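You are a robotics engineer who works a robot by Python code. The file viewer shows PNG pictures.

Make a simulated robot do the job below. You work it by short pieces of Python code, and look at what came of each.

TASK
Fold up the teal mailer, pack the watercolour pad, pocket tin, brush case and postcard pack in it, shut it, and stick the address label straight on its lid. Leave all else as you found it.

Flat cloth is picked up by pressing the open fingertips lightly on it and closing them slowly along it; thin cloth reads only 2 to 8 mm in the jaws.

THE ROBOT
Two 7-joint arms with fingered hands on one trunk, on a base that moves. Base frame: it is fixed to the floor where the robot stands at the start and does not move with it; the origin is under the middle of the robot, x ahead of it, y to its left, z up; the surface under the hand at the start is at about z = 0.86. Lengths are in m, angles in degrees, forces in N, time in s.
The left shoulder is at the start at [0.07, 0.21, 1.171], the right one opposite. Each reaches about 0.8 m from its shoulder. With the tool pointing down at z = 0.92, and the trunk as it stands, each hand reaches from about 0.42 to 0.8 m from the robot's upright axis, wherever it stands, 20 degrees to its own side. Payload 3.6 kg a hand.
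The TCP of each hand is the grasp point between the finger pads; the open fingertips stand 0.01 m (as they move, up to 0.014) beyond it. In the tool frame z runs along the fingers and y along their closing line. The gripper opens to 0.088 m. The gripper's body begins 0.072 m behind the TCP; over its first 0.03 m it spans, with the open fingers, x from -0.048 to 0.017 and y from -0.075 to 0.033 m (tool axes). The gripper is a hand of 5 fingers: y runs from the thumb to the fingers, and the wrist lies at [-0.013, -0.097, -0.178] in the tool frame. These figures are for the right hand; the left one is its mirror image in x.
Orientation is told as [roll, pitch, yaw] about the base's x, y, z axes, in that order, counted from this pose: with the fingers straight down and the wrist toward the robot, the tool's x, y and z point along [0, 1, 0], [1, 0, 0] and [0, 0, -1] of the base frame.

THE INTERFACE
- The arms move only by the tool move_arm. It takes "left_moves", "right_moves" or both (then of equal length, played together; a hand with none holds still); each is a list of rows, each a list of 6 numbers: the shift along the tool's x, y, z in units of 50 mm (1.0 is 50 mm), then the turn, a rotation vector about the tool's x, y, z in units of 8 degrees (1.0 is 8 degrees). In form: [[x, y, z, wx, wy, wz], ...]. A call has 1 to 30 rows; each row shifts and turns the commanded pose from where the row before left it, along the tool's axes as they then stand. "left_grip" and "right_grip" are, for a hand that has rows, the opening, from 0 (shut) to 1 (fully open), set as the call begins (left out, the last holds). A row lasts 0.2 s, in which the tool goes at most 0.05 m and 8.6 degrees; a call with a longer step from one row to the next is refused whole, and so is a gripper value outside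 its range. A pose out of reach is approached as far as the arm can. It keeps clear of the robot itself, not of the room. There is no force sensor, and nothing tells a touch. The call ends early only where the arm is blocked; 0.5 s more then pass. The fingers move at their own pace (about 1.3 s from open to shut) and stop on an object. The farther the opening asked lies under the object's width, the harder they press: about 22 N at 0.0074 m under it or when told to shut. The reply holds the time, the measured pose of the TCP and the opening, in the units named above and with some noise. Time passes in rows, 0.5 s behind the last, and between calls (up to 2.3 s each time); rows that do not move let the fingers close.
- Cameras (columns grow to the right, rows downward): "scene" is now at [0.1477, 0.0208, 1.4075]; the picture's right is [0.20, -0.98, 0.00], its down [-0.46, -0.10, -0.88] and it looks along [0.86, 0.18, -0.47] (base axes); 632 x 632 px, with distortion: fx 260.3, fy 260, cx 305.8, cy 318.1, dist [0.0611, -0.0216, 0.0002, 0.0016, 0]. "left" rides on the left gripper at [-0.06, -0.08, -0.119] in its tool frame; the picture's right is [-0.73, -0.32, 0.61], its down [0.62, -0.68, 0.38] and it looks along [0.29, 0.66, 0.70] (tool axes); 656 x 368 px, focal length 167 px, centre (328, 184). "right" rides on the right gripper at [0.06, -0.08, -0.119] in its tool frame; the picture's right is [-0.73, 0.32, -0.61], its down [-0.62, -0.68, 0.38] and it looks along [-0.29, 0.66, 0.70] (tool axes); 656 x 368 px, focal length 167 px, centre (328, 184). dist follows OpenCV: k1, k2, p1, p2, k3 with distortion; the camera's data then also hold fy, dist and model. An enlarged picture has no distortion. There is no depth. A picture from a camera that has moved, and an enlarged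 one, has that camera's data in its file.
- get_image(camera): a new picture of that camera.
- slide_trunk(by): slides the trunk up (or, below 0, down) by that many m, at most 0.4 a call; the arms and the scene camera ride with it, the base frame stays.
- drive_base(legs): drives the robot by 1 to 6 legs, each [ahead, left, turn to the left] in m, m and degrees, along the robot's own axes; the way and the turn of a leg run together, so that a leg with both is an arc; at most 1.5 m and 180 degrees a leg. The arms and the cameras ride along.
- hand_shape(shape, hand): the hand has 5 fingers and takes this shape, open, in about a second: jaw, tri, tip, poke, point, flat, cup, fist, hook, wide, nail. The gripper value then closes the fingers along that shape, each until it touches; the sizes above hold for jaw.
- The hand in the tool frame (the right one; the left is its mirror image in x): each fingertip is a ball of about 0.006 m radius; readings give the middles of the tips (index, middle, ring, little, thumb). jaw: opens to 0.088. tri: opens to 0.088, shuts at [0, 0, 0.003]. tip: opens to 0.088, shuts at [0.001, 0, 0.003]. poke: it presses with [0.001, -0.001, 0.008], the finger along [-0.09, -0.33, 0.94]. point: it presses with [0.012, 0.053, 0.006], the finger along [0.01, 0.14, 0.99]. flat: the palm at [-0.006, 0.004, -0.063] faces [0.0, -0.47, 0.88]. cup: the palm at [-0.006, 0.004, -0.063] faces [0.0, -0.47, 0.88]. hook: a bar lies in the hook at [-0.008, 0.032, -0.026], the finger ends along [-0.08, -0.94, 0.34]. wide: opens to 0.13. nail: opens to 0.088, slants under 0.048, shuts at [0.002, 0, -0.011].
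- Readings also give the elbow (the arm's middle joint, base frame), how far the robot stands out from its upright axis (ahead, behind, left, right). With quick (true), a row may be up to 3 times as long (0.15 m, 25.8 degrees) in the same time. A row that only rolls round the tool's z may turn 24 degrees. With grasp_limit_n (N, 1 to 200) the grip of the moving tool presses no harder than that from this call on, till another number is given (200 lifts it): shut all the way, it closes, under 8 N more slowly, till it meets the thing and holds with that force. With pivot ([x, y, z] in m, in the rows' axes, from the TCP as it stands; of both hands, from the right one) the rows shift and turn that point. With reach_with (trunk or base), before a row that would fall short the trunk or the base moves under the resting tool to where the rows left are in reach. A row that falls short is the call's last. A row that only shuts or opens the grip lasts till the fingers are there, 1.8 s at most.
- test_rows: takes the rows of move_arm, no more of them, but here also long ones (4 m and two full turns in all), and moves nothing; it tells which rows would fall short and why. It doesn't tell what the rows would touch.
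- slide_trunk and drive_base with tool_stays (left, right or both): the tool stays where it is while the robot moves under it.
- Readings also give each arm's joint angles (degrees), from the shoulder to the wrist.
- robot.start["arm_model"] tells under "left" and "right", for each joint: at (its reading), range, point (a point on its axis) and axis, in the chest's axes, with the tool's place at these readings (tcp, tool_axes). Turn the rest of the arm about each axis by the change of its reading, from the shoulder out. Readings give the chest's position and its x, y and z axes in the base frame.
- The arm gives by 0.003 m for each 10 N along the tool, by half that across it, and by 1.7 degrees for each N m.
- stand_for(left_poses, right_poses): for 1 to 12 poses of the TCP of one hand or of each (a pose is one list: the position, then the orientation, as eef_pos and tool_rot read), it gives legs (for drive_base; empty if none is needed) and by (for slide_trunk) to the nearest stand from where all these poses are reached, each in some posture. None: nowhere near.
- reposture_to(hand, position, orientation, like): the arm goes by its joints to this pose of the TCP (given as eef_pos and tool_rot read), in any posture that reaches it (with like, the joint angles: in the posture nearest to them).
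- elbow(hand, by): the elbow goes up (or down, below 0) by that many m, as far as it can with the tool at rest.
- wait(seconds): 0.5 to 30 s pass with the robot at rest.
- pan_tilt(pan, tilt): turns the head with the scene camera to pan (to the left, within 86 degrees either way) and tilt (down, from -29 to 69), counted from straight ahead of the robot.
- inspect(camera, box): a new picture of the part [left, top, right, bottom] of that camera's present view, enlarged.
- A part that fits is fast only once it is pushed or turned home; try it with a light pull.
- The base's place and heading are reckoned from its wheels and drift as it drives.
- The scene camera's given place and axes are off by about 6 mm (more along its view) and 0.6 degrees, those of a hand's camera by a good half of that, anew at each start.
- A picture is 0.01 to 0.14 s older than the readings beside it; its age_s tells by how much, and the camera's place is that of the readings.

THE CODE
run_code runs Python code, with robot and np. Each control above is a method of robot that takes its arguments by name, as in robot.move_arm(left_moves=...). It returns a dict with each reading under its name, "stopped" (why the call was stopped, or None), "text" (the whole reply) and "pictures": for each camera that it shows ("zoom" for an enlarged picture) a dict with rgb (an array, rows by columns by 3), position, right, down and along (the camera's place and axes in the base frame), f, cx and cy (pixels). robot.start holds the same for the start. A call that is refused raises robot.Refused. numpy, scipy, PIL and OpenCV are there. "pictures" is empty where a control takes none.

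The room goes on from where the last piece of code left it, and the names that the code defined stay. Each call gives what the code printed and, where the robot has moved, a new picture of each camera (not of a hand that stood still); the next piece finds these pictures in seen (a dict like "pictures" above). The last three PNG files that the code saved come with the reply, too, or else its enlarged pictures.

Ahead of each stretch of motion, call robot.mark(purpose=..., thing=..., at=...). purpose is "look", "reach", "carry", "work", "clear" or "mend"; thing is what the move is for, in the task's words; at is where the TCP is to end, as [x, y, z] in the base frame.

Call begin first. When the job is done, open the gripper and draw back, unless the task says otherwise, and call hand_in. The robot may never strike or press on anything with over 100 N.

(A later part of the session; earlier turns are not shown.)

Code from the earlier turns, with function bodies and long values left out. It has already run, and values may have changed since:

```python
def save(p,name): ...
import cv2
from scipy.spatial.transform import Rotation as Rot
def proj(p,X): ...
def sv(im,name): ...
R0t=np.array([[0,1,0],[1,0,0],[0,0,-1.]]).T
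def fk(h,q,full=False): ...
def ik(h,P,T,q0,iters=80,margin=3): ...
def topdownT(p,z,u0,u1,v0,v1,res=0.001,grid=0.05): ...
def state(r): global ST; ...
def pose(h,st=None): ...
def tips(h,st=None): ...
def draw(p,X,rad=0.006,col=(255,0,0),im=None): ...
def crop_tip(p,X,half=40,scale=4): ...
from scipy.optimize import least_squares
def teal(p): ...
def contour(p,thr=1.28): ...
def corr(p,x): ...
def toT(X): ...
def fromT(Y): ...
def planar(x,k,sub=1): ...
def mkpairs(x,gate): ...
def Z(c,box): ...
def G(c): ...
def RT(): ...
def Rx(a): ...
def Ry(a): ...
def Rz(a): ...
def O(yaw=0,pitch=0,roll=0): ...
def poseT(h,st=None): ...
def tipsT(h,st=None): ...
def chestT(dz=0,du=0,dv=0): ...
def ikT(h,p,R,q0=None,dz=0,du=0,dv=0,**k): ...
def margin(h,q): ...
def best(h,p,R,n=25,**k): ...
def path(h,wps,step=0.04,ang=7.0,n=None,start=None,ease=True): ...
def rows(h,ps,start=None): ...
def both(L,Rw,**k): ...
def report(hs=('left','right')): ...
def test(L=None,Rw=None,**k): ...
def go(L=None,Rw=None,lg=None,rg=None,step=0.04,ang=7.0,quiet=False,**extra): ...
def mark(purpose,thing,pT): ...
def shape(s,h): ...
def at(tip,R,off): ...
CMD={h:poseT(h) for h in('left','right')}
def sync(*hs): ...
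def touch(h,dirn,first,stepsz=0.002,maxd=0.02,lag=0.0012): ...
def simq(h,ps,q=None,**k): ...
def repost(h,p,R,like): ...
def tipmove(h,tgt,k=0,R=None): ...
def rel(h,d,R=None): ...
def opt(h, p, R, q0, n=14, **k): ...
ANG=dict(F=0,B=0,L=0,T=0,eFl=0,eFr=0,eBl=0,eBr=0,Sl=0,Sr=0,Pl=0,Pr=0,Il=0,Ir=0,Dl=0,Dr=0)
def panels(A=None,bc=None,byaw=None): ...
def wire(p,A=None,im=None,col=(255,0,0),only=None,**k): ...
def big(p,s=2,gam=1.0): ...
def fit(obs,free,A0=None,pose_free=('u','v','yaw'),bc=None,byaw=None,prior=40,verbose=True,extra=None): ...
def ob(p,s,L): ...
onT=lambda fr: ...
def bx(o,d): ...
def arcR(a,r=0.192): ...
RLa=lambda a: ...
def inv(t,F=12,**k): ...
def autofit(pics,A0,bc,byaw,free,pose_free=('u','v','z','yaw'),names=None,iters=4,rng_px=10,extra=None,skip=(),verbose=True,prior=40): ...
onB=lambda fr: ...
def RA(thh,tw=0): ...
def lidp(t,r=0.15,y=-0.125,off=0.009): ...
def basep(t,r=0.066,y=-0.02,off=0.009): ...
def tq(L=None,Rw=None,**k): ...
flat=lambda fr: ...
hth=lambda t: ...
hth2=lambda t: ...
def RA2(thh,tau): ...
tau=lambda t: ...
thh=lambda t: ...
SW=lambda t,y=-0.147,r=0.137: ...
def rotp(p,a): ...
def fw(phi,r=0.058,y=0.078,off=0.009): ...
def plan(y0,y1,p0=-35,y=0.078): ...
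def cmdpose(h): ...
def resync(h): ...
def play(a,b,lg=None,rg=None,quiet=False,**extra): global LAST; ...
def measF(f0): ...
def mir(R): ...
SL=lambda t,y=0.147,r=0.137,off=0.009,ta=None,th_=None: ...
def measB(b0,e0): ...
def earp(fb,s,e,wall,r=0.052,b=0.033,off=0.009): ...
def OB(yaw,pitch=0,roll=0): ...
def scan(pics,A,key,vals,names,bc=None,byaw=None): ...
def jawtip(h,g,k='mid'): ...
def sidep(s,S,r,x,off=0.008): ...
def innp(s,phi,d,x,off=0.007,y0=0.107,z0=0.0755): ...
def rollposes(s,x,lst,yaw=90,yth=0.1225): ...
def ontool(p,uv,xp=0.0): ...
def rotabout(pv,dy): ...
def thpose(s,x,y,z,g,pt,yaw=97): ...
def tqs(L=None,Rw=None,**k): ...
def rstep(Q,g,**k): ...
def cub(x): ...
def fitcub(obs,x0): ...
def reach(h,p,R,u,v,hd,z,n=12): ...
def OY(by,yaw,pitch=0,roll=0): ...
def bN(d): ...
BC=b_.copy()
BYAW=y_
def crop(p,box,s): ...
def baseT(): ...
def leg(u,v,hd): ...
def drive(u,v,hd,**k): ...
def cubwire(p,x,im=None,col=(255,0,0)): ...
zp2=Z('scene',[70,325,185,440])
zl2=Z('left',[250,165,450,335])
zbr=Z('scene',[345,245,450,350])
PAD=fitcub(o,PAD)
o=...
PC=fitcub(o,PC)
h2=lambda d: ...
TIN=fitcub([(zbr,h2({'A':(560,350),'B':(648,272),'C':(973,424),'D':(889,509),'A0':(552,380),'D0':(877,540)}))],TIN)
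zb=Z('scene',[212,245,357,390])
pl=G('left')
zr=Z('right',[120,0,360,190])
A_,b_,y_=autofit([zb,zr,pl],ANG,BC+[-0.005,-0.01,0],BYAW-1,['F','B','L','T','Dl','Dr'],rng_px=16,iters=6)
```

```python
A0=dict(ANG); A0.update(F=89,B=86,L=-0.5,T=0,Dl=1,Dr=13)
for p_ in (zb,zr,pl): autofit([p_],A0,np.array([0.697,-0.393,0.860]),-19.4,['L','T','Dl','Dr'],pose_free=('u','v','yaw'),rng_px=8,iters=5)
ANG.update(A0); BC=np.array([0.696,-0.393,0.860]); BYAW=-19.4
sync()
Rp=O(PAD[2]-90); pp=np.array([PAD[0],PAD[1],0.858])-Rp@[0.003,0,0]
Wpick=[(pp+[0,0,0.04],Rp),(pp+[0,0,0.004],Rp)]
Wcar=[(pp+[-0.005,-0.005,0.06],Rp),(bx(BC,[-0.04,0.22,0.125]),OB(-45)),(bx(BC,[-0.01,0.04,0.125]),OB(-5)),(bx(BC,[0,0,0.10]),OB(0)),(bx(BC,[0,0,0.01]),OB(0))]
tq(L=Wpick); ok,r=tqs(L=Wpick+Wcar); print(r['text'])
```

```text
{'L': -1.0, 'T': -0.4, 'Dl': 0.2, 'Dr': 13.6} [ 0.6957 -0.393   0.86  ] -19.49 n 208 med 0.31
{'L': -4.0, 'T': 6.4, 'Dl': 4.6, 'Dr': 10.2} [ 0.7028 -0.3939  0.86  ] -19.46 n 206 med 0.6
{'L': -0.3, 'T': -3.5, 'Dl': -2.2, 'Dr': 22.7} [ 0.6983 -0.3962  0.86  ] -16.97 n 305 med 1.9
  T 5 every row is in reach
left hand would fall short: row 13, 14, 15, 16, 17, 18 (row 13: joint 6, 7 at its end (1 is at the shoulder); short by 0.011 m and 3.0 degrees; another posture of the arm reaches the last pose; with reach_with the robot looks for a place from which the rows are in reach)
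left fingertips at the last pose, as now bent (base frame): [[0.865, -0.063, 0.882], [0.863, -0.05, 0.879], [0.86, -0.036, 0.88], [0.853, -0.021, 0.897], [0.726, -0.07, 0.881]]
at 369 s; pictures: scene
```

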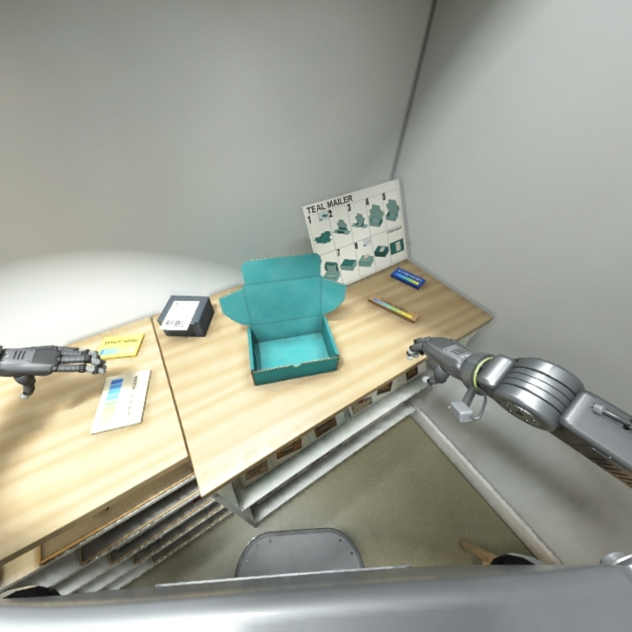

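```python
def fkT(h,q,**k):
    c,C=chestT(**k); o=fk(h,np.array(q,float),True); return C@o[0]+c, C@o[1], [C@x+c for x in o[2]]
print(fkT('left',ST['left_joint angles'])[0],poseT('left')[0])
q1=simq('left',path('left',Wpick+Wcar[:1]))
bs=best('left',bx(BC,[-0.02,0.02,0.125]),OB(-5),n=30)
for m,q,el in bs[:10]: print(round(m,1),q.round(),el.round(2))
```

```text
[0.7913 0.0755 0.999 ] [0.7945 0.0753 0.9977]
0 [  76   78 -101   73  -39   64   80] 0.0 [0.57 0.25 1.27]
3 [  66   63 -104   59  -37   60   70] 0.0 [0.61 0.19 1.23]
6 [  71   67 -105   67  -40   60   75] 0.0 [0.6  0.2  1.25]
16.4 [  92.   16. -118.   96.   47.  -65.  102.] [ 0.65 -0.06  1.3 ]
16.0 [ 101.   10. -131.   96.   53.  -55.  111.] [ 0.64 -0.09  1.34]
14.1 [  89.   17. -114.   96. -134.   67.  -80.] [ 0.65 -0.05  1.28]
13.5 [  88.   18. -113.   96. -135.   67.  -81.] [ 0.65 -0.05  1.28]
11.8 [  86.   19. -110.   96.   44.  -69.   98.] [ 0.65 -0.05  1.27]
10.9 [  85.   19. -109.   96.   43.  -70.   97.] [ 0.65 -0.05  1.26]
6.0 [  77.   21.  -99.   96. -142.   75.  -89.] [ 0.65 -0.04  1.23]
3.6 [  73.   21.  -94.   96. -144.   77.  -93.] [ 0.65 -0.03  1.21]
at 369 s; pictures: none, as the robot has not moved
```

```python
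def ypr(R):
    e=Rot.from_matrix(R@R0t.T).as_euler('ZYX',degrees=True); return e.round(0)
def toB(p): return Rz(-BYAW)@(np.array(p)-BC)
q2=bs[0][1]
for t in np.linspace(0,1,11):
    p,R,J=fkT('left',q1+(q2-q1)*t); cs=np.array([toB(p+R@[a*0.074,b*0.053,0]) for a in(1,-1) for b in (1,-1)])
    print(round(t,1),toB(p).round(3),ypr(R),'minz',cs[:,2].min().round(3),'maxx',cs[:,0].max().round(3))
```

```text
0.0 [-0.045  0.433  0.058] [-108.    0.    0.] minz 0.058 maxx 0.031
0.1 [0.005 0.356 0.07 ] [-101.   -7.    5.] minz 0.057 maxx 0.086
0.2 [0.044 0.285 0.09 ] [-93. -15.   7.] minz 0.067 maxx 0.128
0.3 [0.072 0.222 0.11 ] [-84. -21.   5.] minz 0.085 maxx 0.159
0.4 [0.089 0.166 0.128] [-74. -24.   1.] minz 0.104 maxx 0.177
0.5 [0.096 0.119 0.14 ] [-63. -25.  -4.] minz 0.113 maxx 0.183
0.6 [0.092 0.081 0.146] [-53. -23.  -9.] minz 0.115 maxx 0.177
0.7 [0.077 0.05  0.144] [-44. -18. -11.] minz 0.115 maxx 0.158
0.8 [0.053 0.029 0.138] [-37. -12. -10.] minz 0.114 maxx 0.127
0.9 [0.02  0.019 0.131] [-30.  -5.  -7.] minz 0.117 maxx 0.086
1.0 [-0.02   0.02   0.125] [-24.  -0.  -0.] minz 0.125 maxx 0.039
at 369 s; pictures: none, as the robot has not moved
```

```python
def carry(pt,yw,x=-0.06,y=0.2,z=0.125,rl=0):
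    return [(pp+[-0.005,-0.005,0.04],Rp),(bx(BC,[x,y,z]),OB(yw,pt,rl)),(bx(BC,[-0.035,0.06,0.13]),OB(-15,pt*0.5)),(bx(BC,[-0.005,0.01,0.115]),OB(0)),(bx(BC,[0,0,0.01]),OB(0))]
res={}
for yw in (-60,-45,-30):
    row=[]
    for pt in (0,-10,-20,-30,-40):
        ok,r=tqs(L=Wpick[:1]+carry(pt,yw)); row.append(ok)
    print(yw,row)
```

```text
-60 [False, False, True, True, True]
-45 [False, False, True, True, True]
-30 [False, False, True, True, True]
at 369 s; pictures: scene
```

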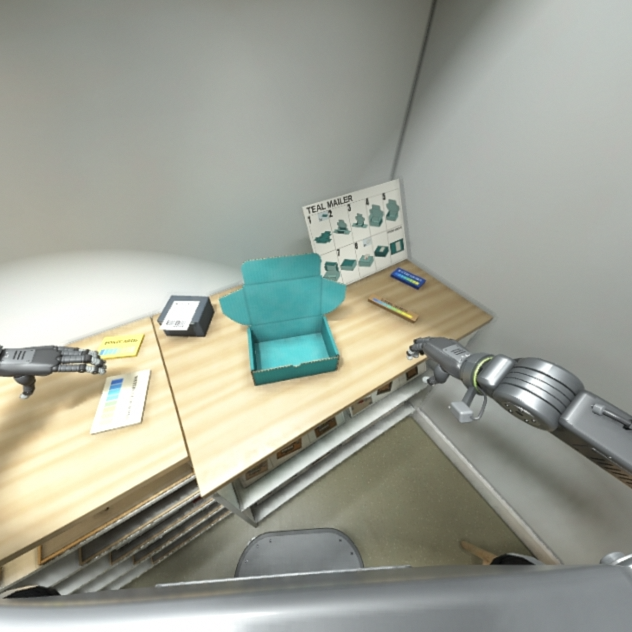

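```python
mark('reach','watercolour pad',pp+[0,0,0.003])
go(L=[(pp+[0,0,0.05],Rp),(pp+[0,0,0.018],Rp,0.02)],lg=0.93)
print(ST['left_fingertips']); T=tipsT('left'); print(((T-[PAD[0],PAD[1],0.858])@Rz(PAD[2])).round(4))
zl3=Z('left',[220,70,500,330]); zp3=Z('scene',[70,340,185,455])
sv(cubwire(zl3,PAD),'a.png'); sv(cubwire(zp3,PAD),'b.png')
```

```text
NOTE ["left joints allow a turn about the tool's z of: [30.0, -50.0]"]
left p [0.8022 0.0356 0.8763] err mm [-0.3  0.5  0.3] rot [0.  0.1 0.1] w 0.1226 q [64, 63, -101, 58, -37, 60, 69] elb [0.61 0.19 1.22]
[[-0.0053, 0.0668, -0.0093], [0.0088, 0.0662, -0.0068], [0.0224, 0.0665, -0.0112], [0.0383, 0.0631, -0.0277], [0.0003, -0.0661, -0.0089]]
[[-0.0087 -0.0665  0.0276]
 [ 0.0054 -0.0658  0.0251]
 [ 0.019  -0.0661  0.0295]
 [ 0.035  -0.0627  0.0459]
 [-0.0032  0.0664  0.0272]]
at 371 s; pictures: scene, left, a.png, b.png
```

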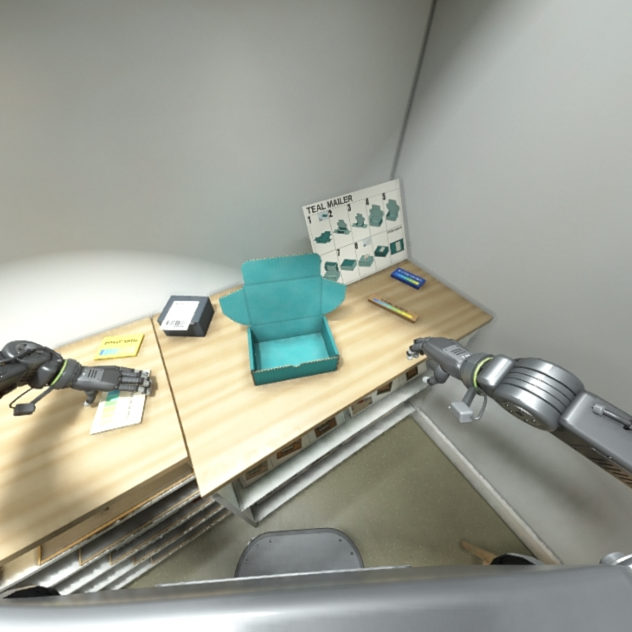

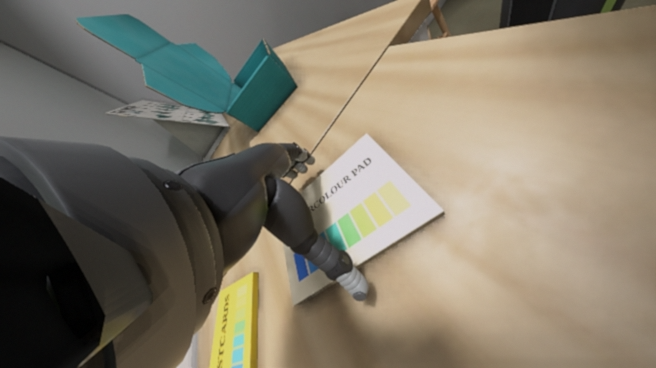

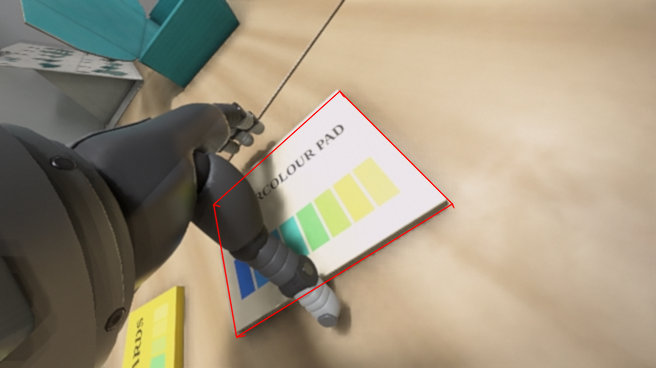

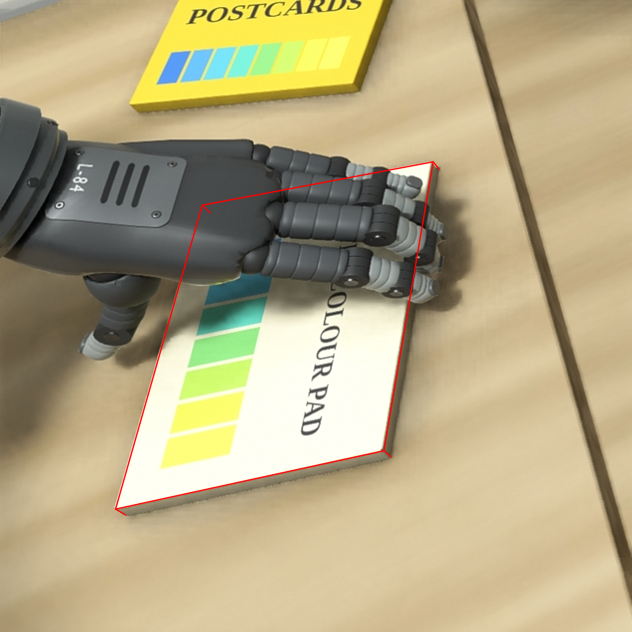

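```python
pg=pp+[0,0,0.0045]
go(L=[(pg,Rp,0.006)],lg=0.87)
pt=lambda:print(((tipsT('left')-[PAD[0],PAD[1],0.858])@Rz(PAD[2])).round(4))
pt()
play([CMD['left']],None,lg=0.0,grasp_limit_n=10); pt(); print(ST['left_fingertips'])
zl3=Z('left',[220,70,500,330]); zp3=Z('scene',[80,350,175,445])
sv(cubwire(zl3,PAD),'a.png'); sv(cubwire(zp3,PAD),'b.png')
```

```text
NOTE ["left joints allow a turn about the tool's z of: [30.0, -60.0]"]
left p [0.8015 0.0378 0.8616] err mm [-1.   2.7 -0.9] rot [ 0.   0.1 -0.1] w 0.1122 q [61, 61, -101, 55, -36, 60, 67] elb [0.61 0.18 1.21]
[[-0.0101 -0.0595  0.0086]
 [ 0.0033 -0.0595  0.0067]
 [ 0.0176 -0.0606  0.0114]
 [ 0.0326 -0.058   0.0294]
 [-0.004   0.0648  0.0095]]
NOTE ["left joints allow a turn about the tool's z of: [30.0, -60.0]"]
left p [0.8009 0.0356 0.8653] err mm [-1.6  0.5  2.8] rot [-0.8  0.2 -0. ] w 0.106 q [61, 61, -100, 55, -35, 60, 67] elb [0.61 0.18 1.21]
[[-0.0095 -0.0597  0.0112]
 [ 0.0033 -0.0585  0.0073]
 [ 0.0188 -0.0565  0.0109]
 [ 0.0313 -0.0467  0.0243]
 [-0.005   0.0618  0.0126]]
[[-0.0047, 0.0597, -0.0031], [0.008, 0.0585, 0.0008], [0.0235, 0.0565, -0.0028], [0.0361, 0.0469, -0.0163], [-0.0003, -0.0617, -0.0062]]
at 374 s; pictures: scene, left, a.png, b.png
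```

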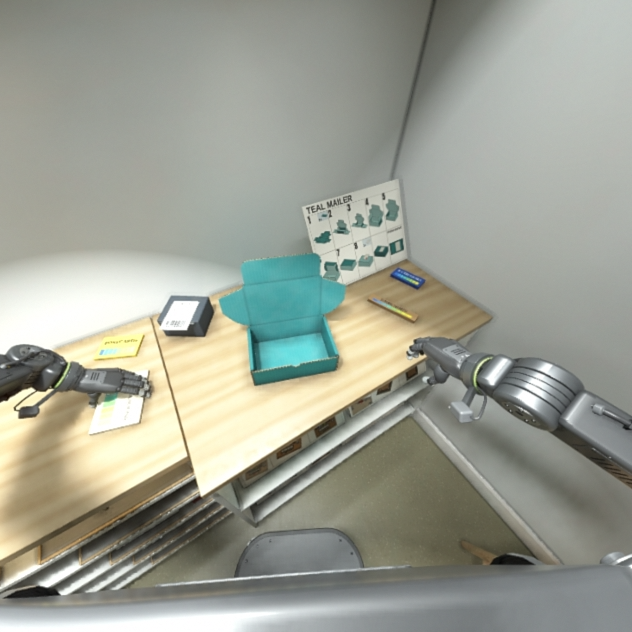

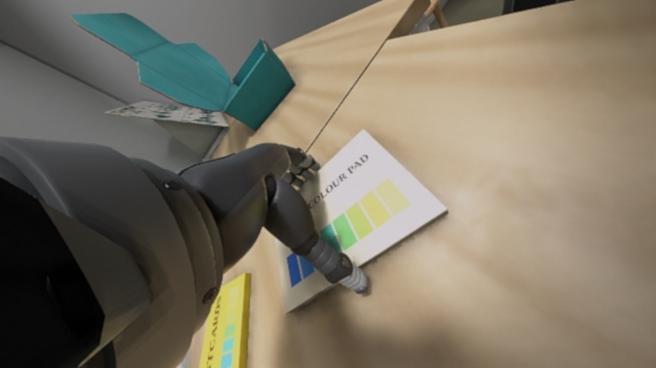

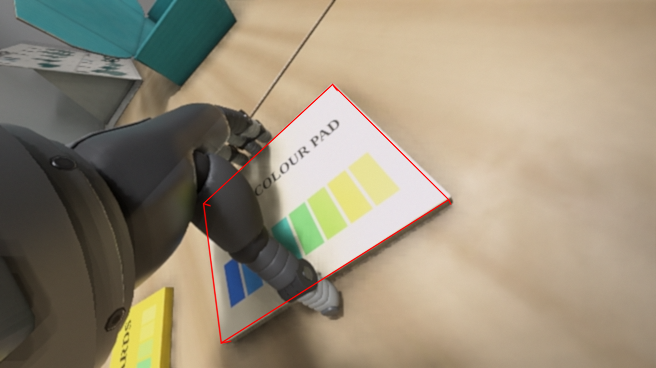

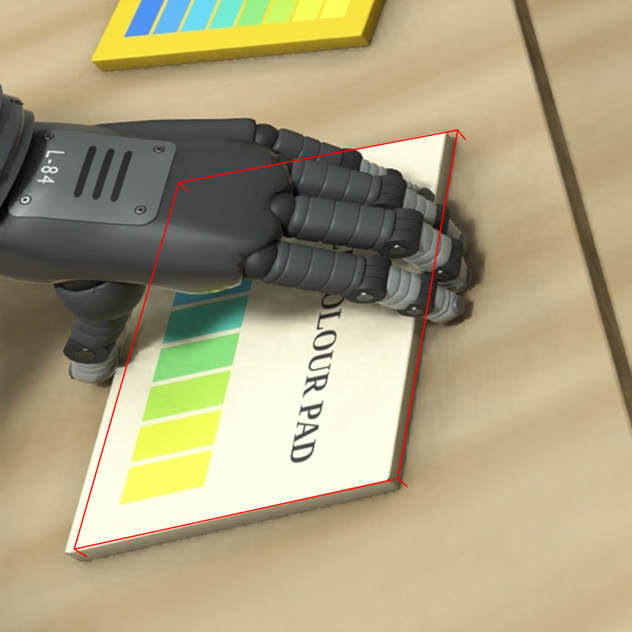

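```python
save(Z('left',[315,250,405,310]),'a.png'); save(Z('left',[270,135,360,195]),'b.png')
```

```text
at 375 s; pictures: a.png, b.png
```

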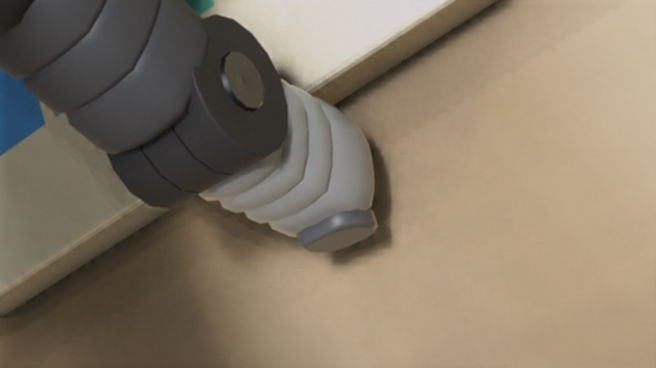

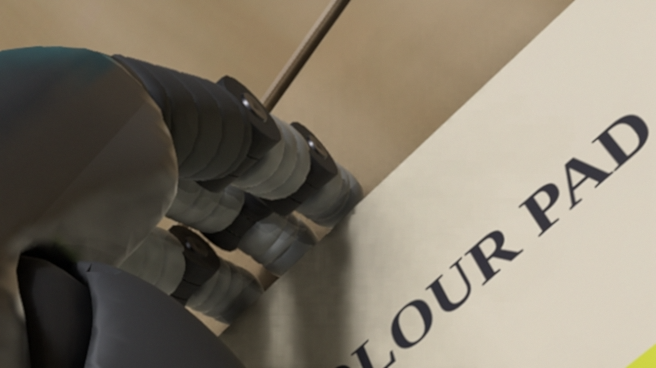

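```python
p0,R0=CMD['left']; piv=p0+R0@[0.008,0.0585,0]
Rq=O(PAD[2]-90,-2); pq=piv-Rq@[0.008,0.0585,0]
mark('carry','watercolour pad',bx(BC,[0,0,0.012]))
ps_=[(pq,Rq)]*3+[(pq+[0,0,z],Rq) for z in (0.004,0.010,0.018,0.028,0.04)]
play(ps_,None); pt(); print(ST['left_fingertips'])
zl3=Z('left',[220,70,500,330]); zp3=Z('scene',[70,340,175,445])
sv(cubwire(zl3,PAD),'a.png'); sv(cubwire(zp3,PAD),'b.png')
```

```text
NOTE ["left joints allow a turn about the tool's z of: [30.0, -50.0]"]
left p [0.8024 0.0385 0.8993] err mm [-0.1  3.5 -1.2] rot [-0.2 -0.2 -0.1] w 0.098 q [65, 65, -100, 61, -37, 62, 70] elb [0.61 0.2  1.24]
[[-0.0093 -0.0513  0.0443]
 [ 0.0048 -0.0519  0.0415]
 [ 0.0188 -0.052   0.045 ]
 [ 0.0318 -0.0433  0.06  ]
 [-0.0043  0.0613  0.0415]]
[[-0.005, 0.0546, -0.001], [0.009, 0.0551, 0.0019], [0.0231, 0.0553, -0.0016], [0.0361, 0.0471, -0.0169], [-0.0003, -0.058, -0.0023]]
at 377 s; pictures: scene, left, a.png, b.png
```

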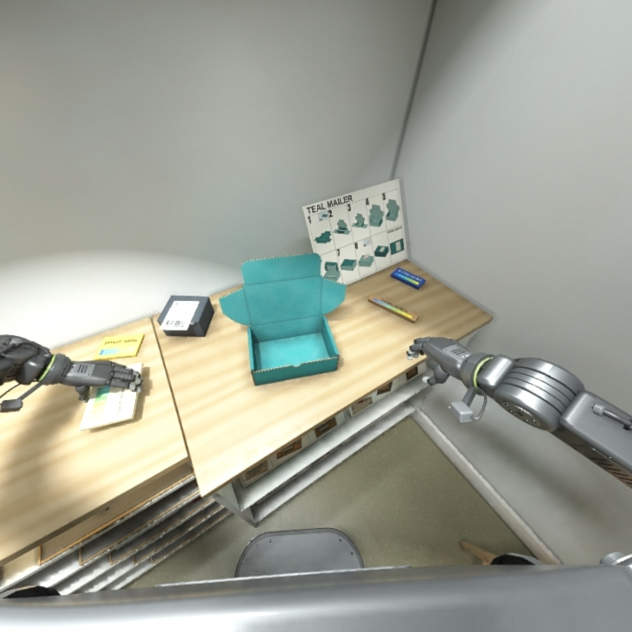

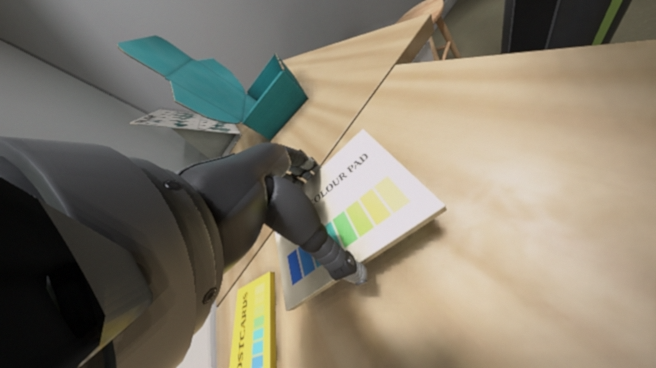

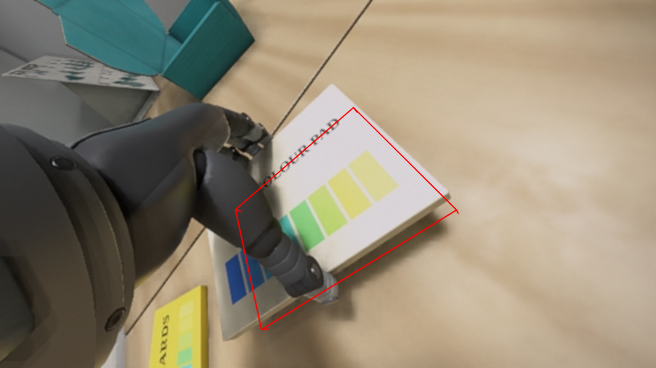

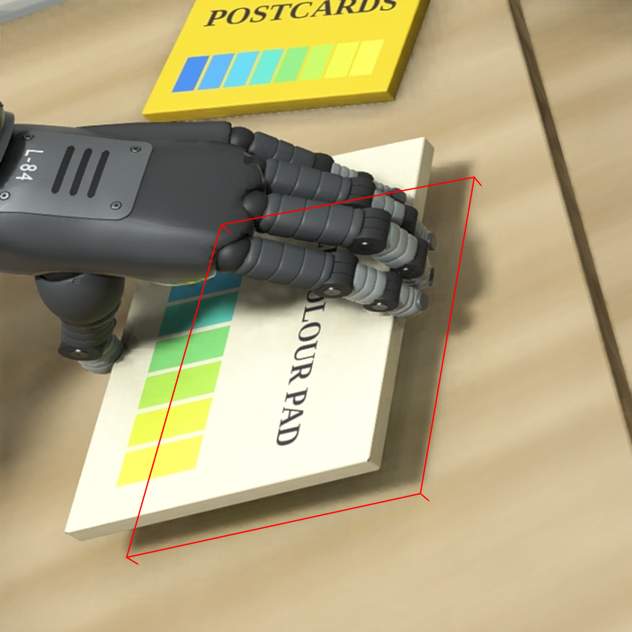

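```python
def cub6(x,dim):
    R=Rot.from_euler('ZYX',x[3:6],degrees=True).as_matrix(); L,W,H=dim; P={}
    for nm,(a,b) in zip('ABCD',((1,1),(1,-1),(-1,-1),(-1,1))):
        P[nm]=x[:3]+R@[a*L/2,b*W/2,H/2]; P[nm+'0']=x[:3]+R@[a*L/2,b*W/2,-H/2]
    return P,R
def fit6(obs,x0,dim):
    f=lambda x:np.concatenate([(proj(p,(cub6(x,dim)[0][n]@RT().T)[None])[0]-np.array(uv))*np.linalg.norm(x[:3]@RT().T-p['position'])/p['f']*1e3 for p,d in obs for n,uv in d.items()])
    s=least_squares(f,np.array(x0,float),x_scale=[.01,.01,.01,5,5,5]); print(s.x.round(4),'rms mm',np.sqrt(np.mean(s.fun**2)).round(2)); return s.x
dimP=(0.148,0.105,0.009)
x6=fit6([(zp3,{'B':(424,138),'B0':(433,148),'C':(369,462),'D':(65,531),'C0':(380,470),'D0':(77,540)}),(zl3,{'C':(333,85),'D':(450,195),'D0':(448,202),'A':(224,338)})],[PAD[0],PAD[1],0.9,PAD[2],0,0],dimP)
Rw_=cub6(x6,dimP)[1]; print(((tipsT('left')-x6[:3])@Rw_).round(4))
pL,RL=poseT('left'); inhand=(RL.T@(x6[:3]-pL),RL.T@Rw_); print(inhand)
save(Z('left',[300,240,390,300]),'a.png'); save(Z('left',[270,135,360,195]),'b.png')
```

```text
[  0.8067   0.0377   0.8954 -17.4949  -0.6346  -0.7723] rms mm 1.65
[[-0.0098 -0.0551  0.0062]
 [ 0.0042 -0.0558  0.0032]
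 [ 0.0183 -0.056   0.0066]
 [ 0.0315 -0.0476  0.0216]
 [-0.0041  0.0575  0.0048]]
(array([ 0.0044, -0.0007,  0.0038]), array([[ 0.9999, -0.0086, -0.0077],
       [-0.0084, -0.9997,  0.0233],
       [-0.0079, -0.0232, -0.9997]]))
at 377 s; pictures: a.png, b.png
```

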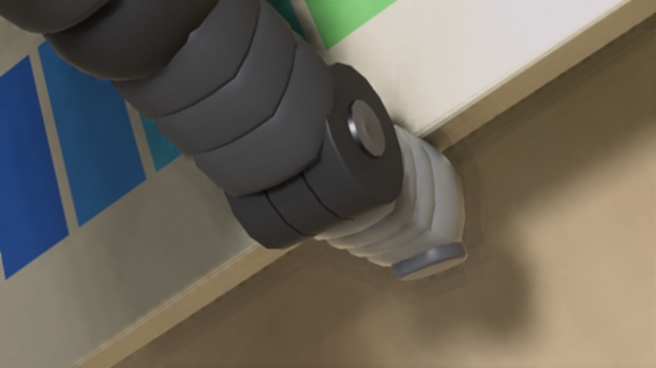

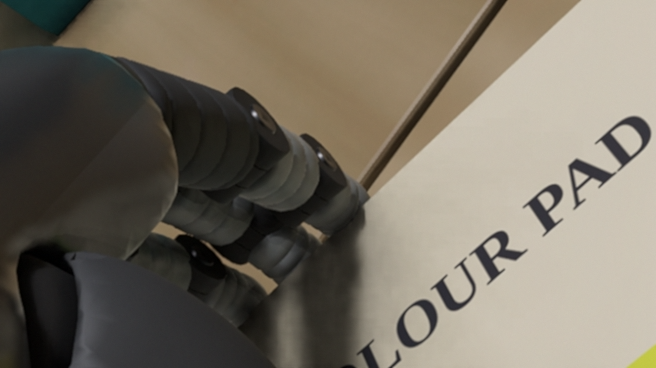

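```python
resync('left'); report(['left'])
hov=bx(BC,[-0.002,-0.0044,0.10])
W=[(bx(BC,[-0.055,0.36,0.075]),OB(-75,-10)),(bx(BC,[-0.07,0.21,0.13]),OB(-45,-24)),(bx(BC,[-0.04,0.06,0.135]),OB(-15,-12)),(bx(BC,[-0.01,0.005,0.12]),OB(-2,-2)),(hov,OB(0,-1),0.02)]
ps_=path('left',W,step=0.03,ang=5)
for p,R in ps_[::2]:
    cs=np.array([toB(p+R@[0.0044+a*0.074,b*0.066,0.008]) for a in(1,-1) for b in (1,-1)]); print(toB(p).round(3),'minz',cs[:,2].min().round(3),'maxx',cs[:,0].max().round(3),'miny',cs[:,1].min().round(3))
tq(L=W+[(bx(BC,[0,-0.0044,0.008]),OB(0,-1))],step=0.03,ang=5)
```

```text
left p [0.8024 0.0385 0.8993] err mm [-0.   1.9 -0.7] rot [0. 0. 0.] w 0.098 q [65, 65, -100, 61, -37, 62, 70] elb [0.61 0.2  1.24]
[-0.044  0.428  0.046] minz 0.033 maxx 0.038 miny 0.357
[-0.052  0.377  0.067] minz 0.05 maxx 0.038 miny 0.298
[-0.058  0.331  0.086] minz 0.063 maxx 0.039 miny 0.244
[-0.062  0.286  0.102] minz 0.074 maxx 0.038 miny 0.195
[-0.067  0.242  0.118] minz 0.086 maxx 0.035 miny 0.148
[-0.067  0.197  0.13 ] minz 0.097 maxx 0.033 miny 0.102
[-0.058  0.151  0.132] minz 0.102 maxx 0.039 miny 0.057
[-0.049  0.105  0.133] minz 0.107 maxx 0.043 miny 0.015
[-0.04   0.06   0.135] minz 0.113 maxx 0.044 miny -0.025
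[-0.022  0.027  0.126] minz 0.111 maxx 0.054 miny -0.051
[-0.005 -0.     0.108] minz 0.099 maxx 0.062 miny -0.071
  T 25 every row is in reach
at 377 s; pictures: scene
```

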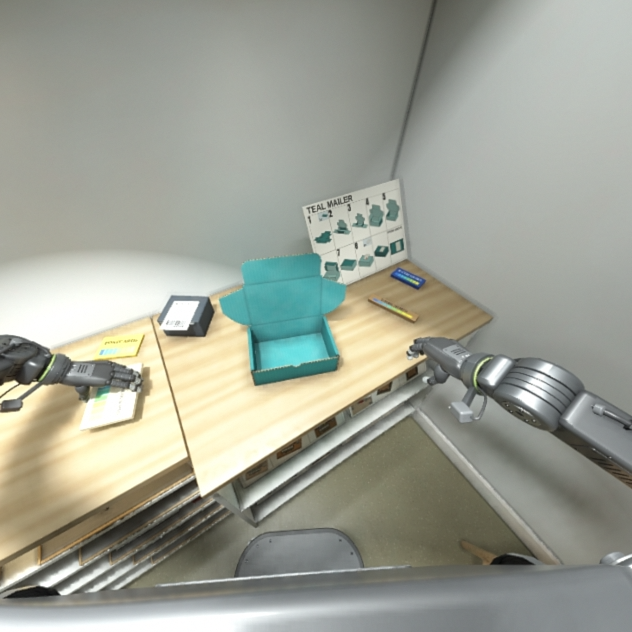

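```python
go(L=W,step=0.03,ang=5)
pl=G('left'); zb=Z('scene',[212,245,357,390]); zr=Z('right',[120,0,360,190])
sv(big({'rgb':wire(pl)},2,1.0),'a.png'); sv(wire(zb),'b.png'); sv(wire(zr),'c.png')
```

```text
NOTE ["left joints allow a turn about the tool's z of: [60.0, -60.0]"]
left p [ 0.692  -0.3991  0.9577] err mm [-0.7 -2.6 -2.3] rot [ 0.5 -0.2 -0.1] w 0.1003 q [84, 11, -112, 85, 44, -69, 102] elb [ 0.64 -0.09  1.26]
at 382 s; pictures: scene, left, a.png, b.png, c.png
```

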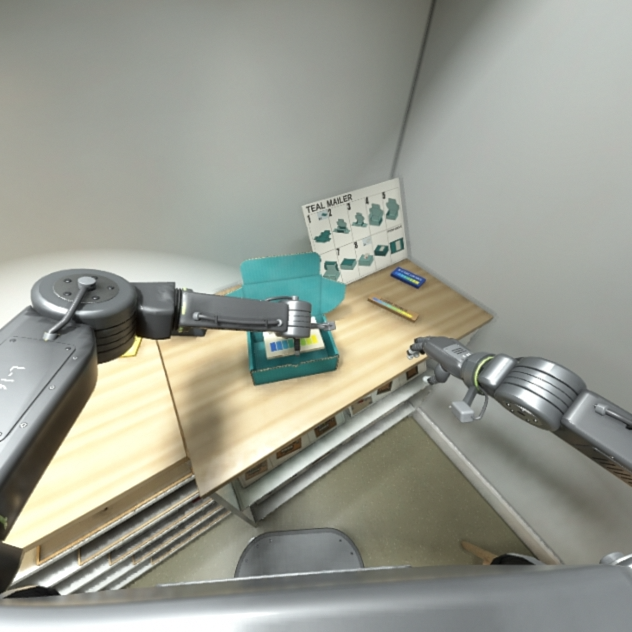

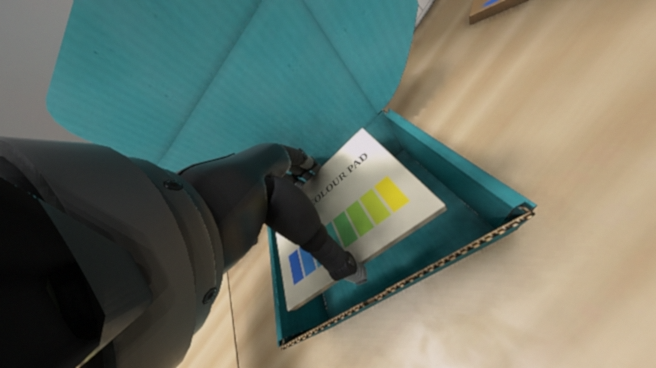

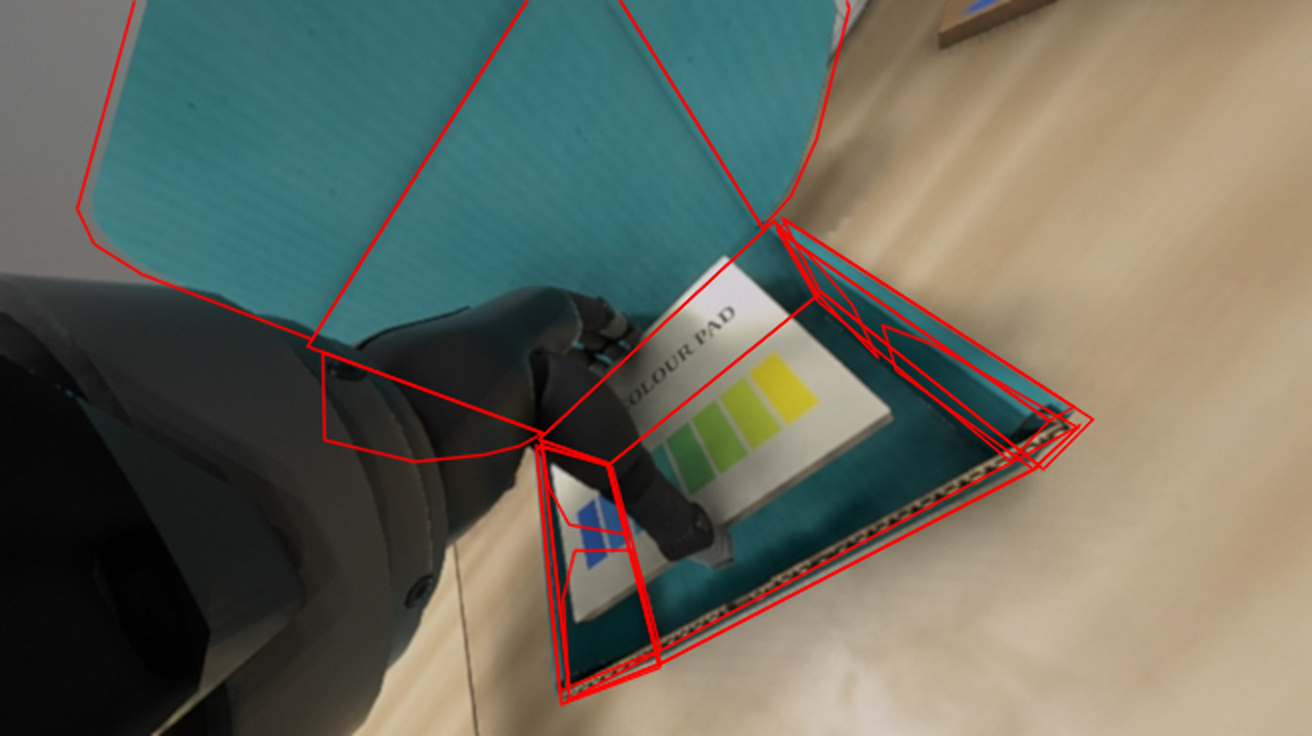

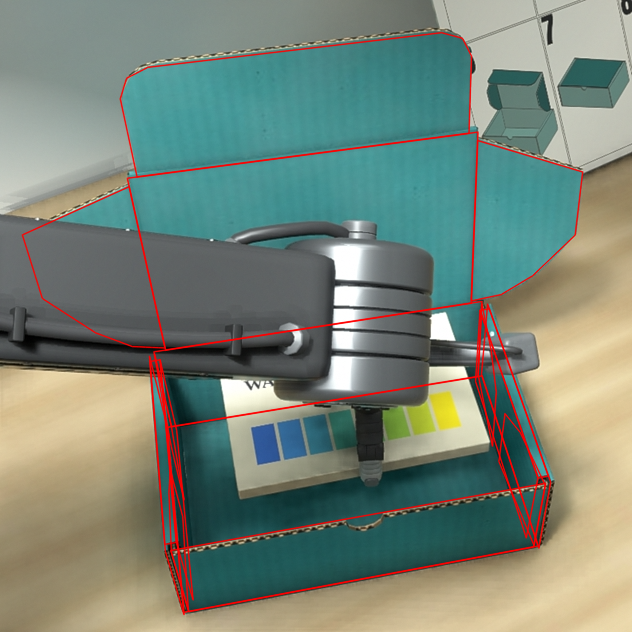

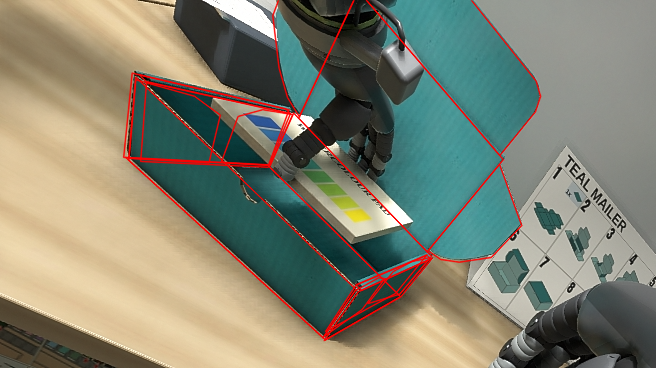

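```python
A_,b_,y_=autofit([pl],ANG,BC,BYAW,['L','T','Dr'],pose_free=('u','v','z','yaw'),rng_px=8,iters=5,skip=('Dl',))
print(toB(b_).round(4))
sv(big({'rgb':wire(pl,A_,bc=b_,byaw=y_)},2,1.0),'a.png')
print(np.array([Rz(-y_)@(t-b_) for t in tipsT('left')]).round(4)); print(ST['left_fingertips'])
```

```text
{'L': 0.3, 'T': -2.8, 'Dr': 9.5} [ 0.7003 -0.3935  0.8599] -19.59 n 151 med 0.38
[ 0.0042  0.0009 -0.0001]
[[ 0.0478 -0.0125  0.1001]
 [ 0.0487  0.0014  0.0972]
 [ 0.0491  0.015   0.1007]
 [ 0.0407  0.028   0.1158]
 [-0.064  -0.0084  0.099 ]]
[[-0.0046, 0.0538, -0.0014], [0.0093, 0.0547, 0.0016], [0.0229, 0.0552, -0.0018], [0.0361, 0.0471, -0.0169], [-0.0003, -0.058, -0.0023]]
at 382 s; pictures: a.png
```

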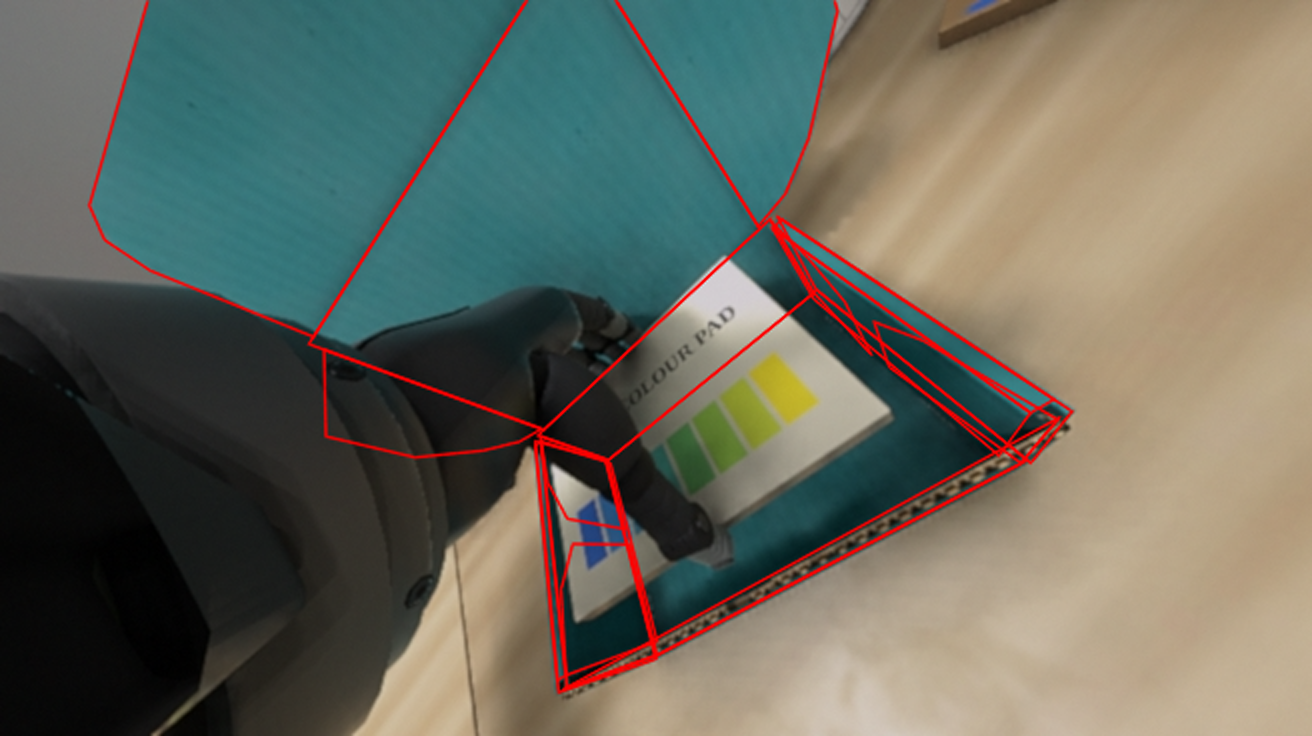

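```python
BC=bx(BC,[0.0025,0.001,0]); BYAW=-19.5
err=poseT('left')[0]-CMD['left'][0]
pl0=bx(BC,[0.002,-0.0044,0.0105])-err
go(L=[(pl0+[0,0,0.078],OB(0,-1),0.01),(pl0+[0,0,0.012],OB(0,-1),0.018),(pl0,OB(0,-1),0.006)])
print(np.array([toB(t) for t in tipsT('left')]).round(4))
pl=G('left'); zb=Z('scene',[212,245,357,390]); zr=Z('right',[120,0,360,190])
sv(big({'rgb':wire(pl)},2,1.0),'a.png'); sv(wire(zb),'b.png'); sv(wire(zr),'c.png')
```

```text
NOTE ["left joints allow a turn about the tool's z of: [50.0, -60.0]"]
left p [ 0.7005 -0.3967  0.8722] err mm [ 0.7 -1.6 -0.6] rot [ 0.3 -0.1 -0.1] w 0.0992 q [73, 7, -115, 71, 37, -60, 102] elb [ 0.62 -0.1   1.2 ]
[[ 0.0567 -0.0076  0.0144]
 [ 0.0571  0.0053  0.0122]
 [ 0.0568  0.019   0.0147]
 [ 0.0499  0.0329  0.0301]
 [-0.055  -0.0032  0.0135]]
at 385 s; pictures: scene, left, a.png, b.png, c.png
```

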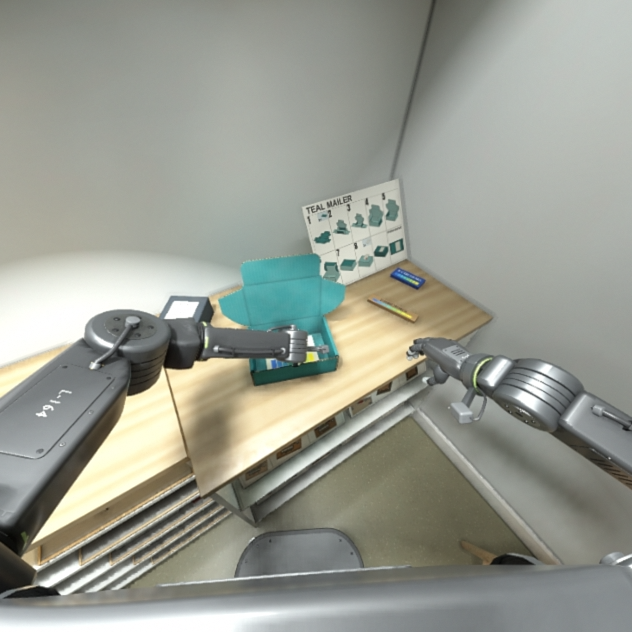

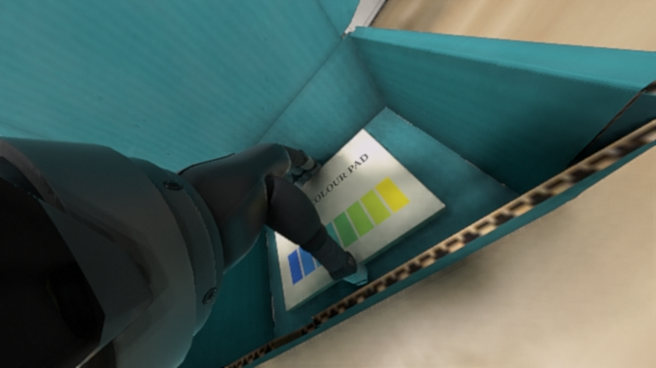

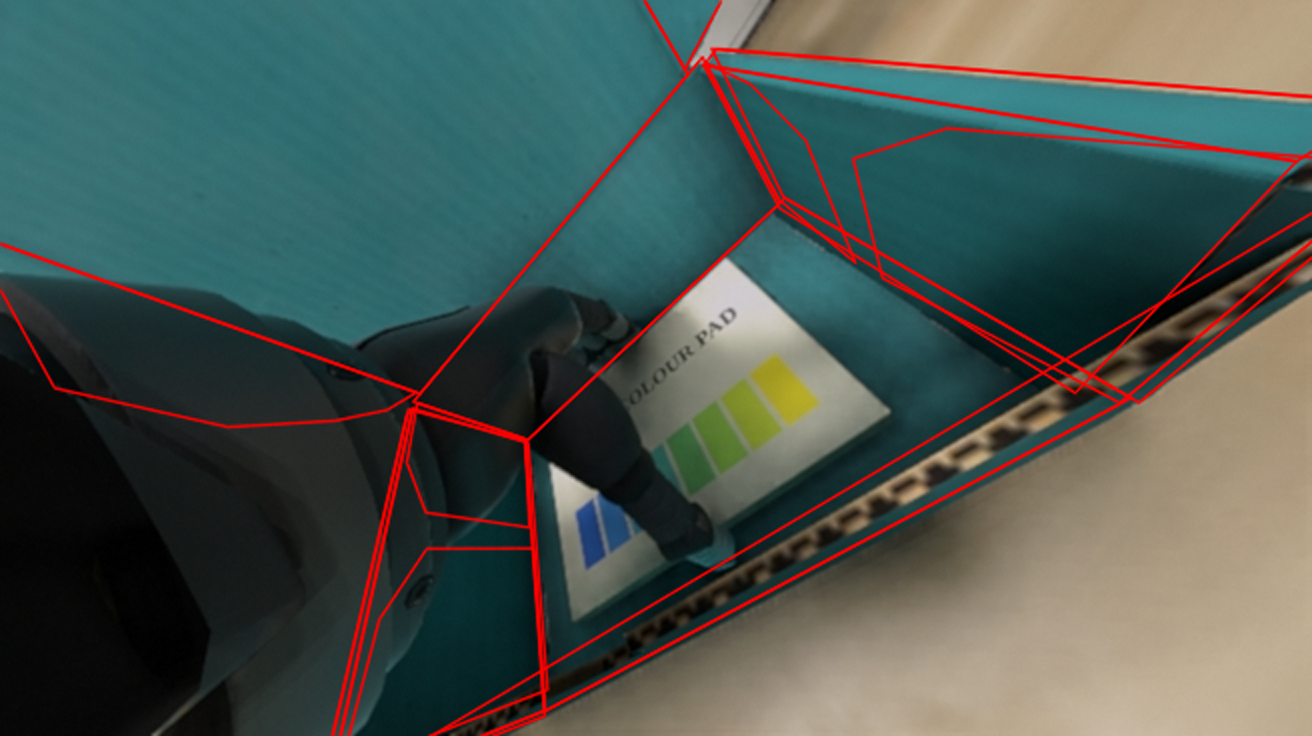

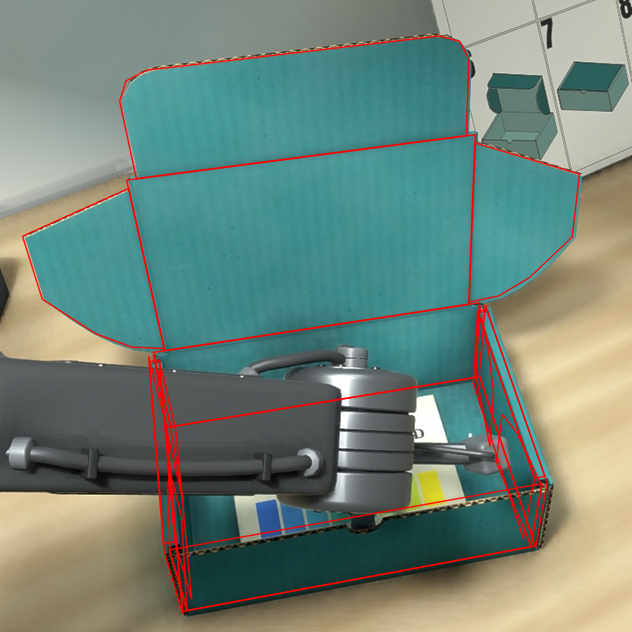

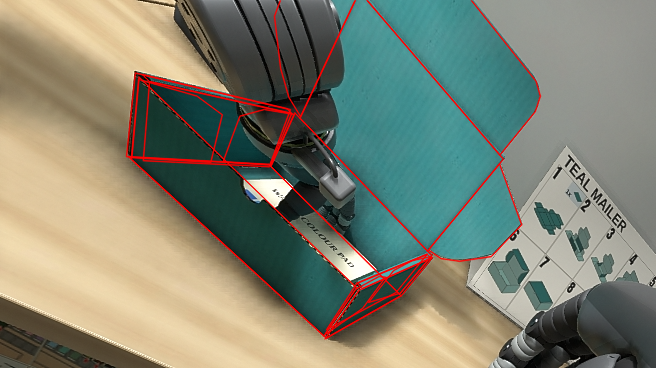

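```python
p0,R0=CMD['left']
play([(p0-[0,0,0.002],R0)],None,quiet=True)
mark('clear','watercolour pad',[0.80,-0.02,1.02])
p0,R0=CMD['left']
play([(p0,R0)]*2,None,lg=0.85); print(np.array([toB(t) for t in tipsT('left')]).round(4))
save(G('left'),'a.png')
Wout=[(p0+[0,0,0.012],R0,0.008),(p0+[0,0,0.10],R0,0.03),(bx(BC,[-0.035,0.10,0.14]),OB(-2,-3)),(np.array([0.80,-0.02,1.02]),O(PC[2],-3))]
tq(L=Wout)
```

```text
NOTE ["left joints allow a turn about the tool's z of: [50.0, -60.0]"]
NOTE ["left joints allow a turn about the tool's z of: [50.0, -60.0]"]
left p [ 0.7006 -0.3948  0.8699] err mm [ 0.8  0.3 -0.9] rot [ 0.3 -0.2  0. ] w 0.1109 q [73, 7, -115, 71, 36, -60, 102] elb [ 0.62 -0.1   1.2 ]
[[ 0.0628 -0.0055  0.0152]
 [ 0.0633  0.0074  0.0137]
 [ 0.0623  0.0218  0.0164]
 [ 0.0552  0.0353  0.0305]
 [-0.0613 -0.0025  0.0144]]
  T 16 every row is in reach
at 387 s; pictures: scene, left, a.png
```

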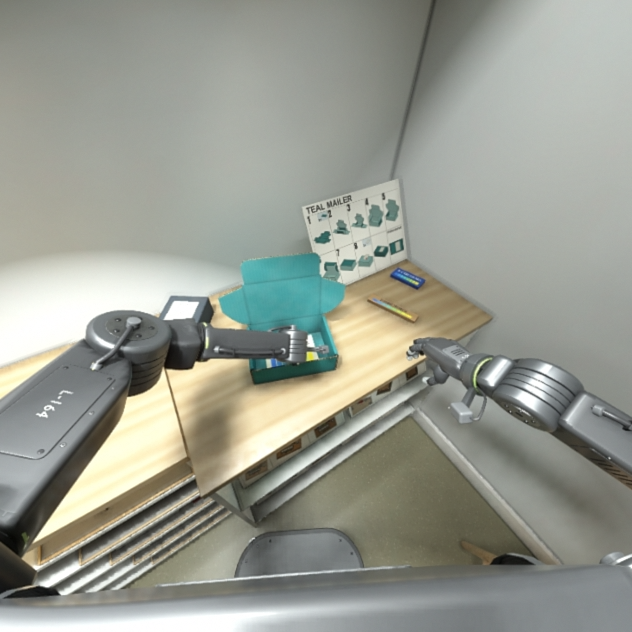

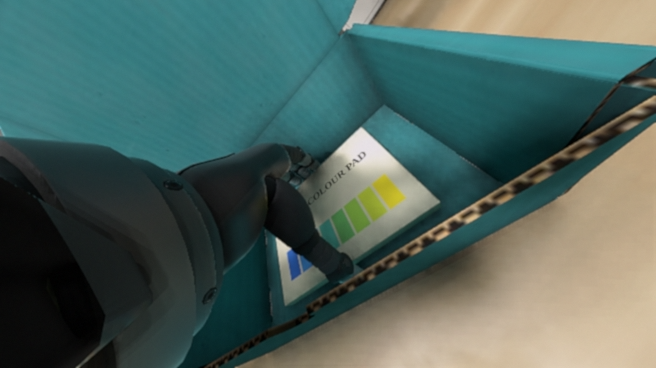

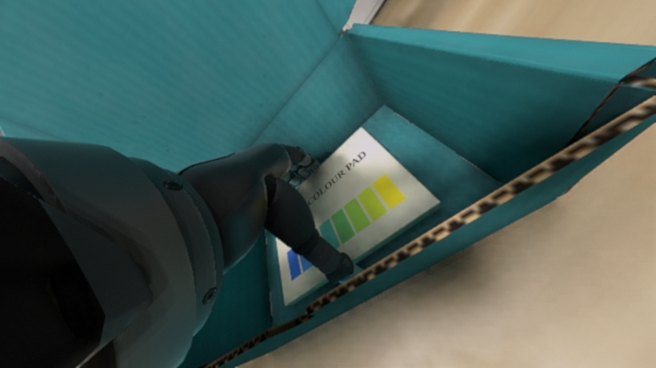

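```python
play([(p0+[0,0,0.005],R0),(p0+[0,0,0.014],R0)],None,quiet=True)
go(L=Wout[1:],lg=0.68)
zb=Z('scene',[212,245,357,390]); sv(wire(zb),'b.png')
```

```text
NOTE ["left joints allow a turn about the tool's z of: [50.0, -60.0]"]
NOTE ["left joints allow a turn about the tool's z of: [20.0, -100.0]"]
left p [ 0.8016 -0.0204  1.0189] err mm [ 1.6 -0.4 -1.1] rot [ 0.3 -0.1  0.2] w 0.0885 q [100, 82, -122, 116, 44, -42, 60] elb [0.56 0.26 1.3 ]
at 392 s; pictures: scene, left, b.png
```

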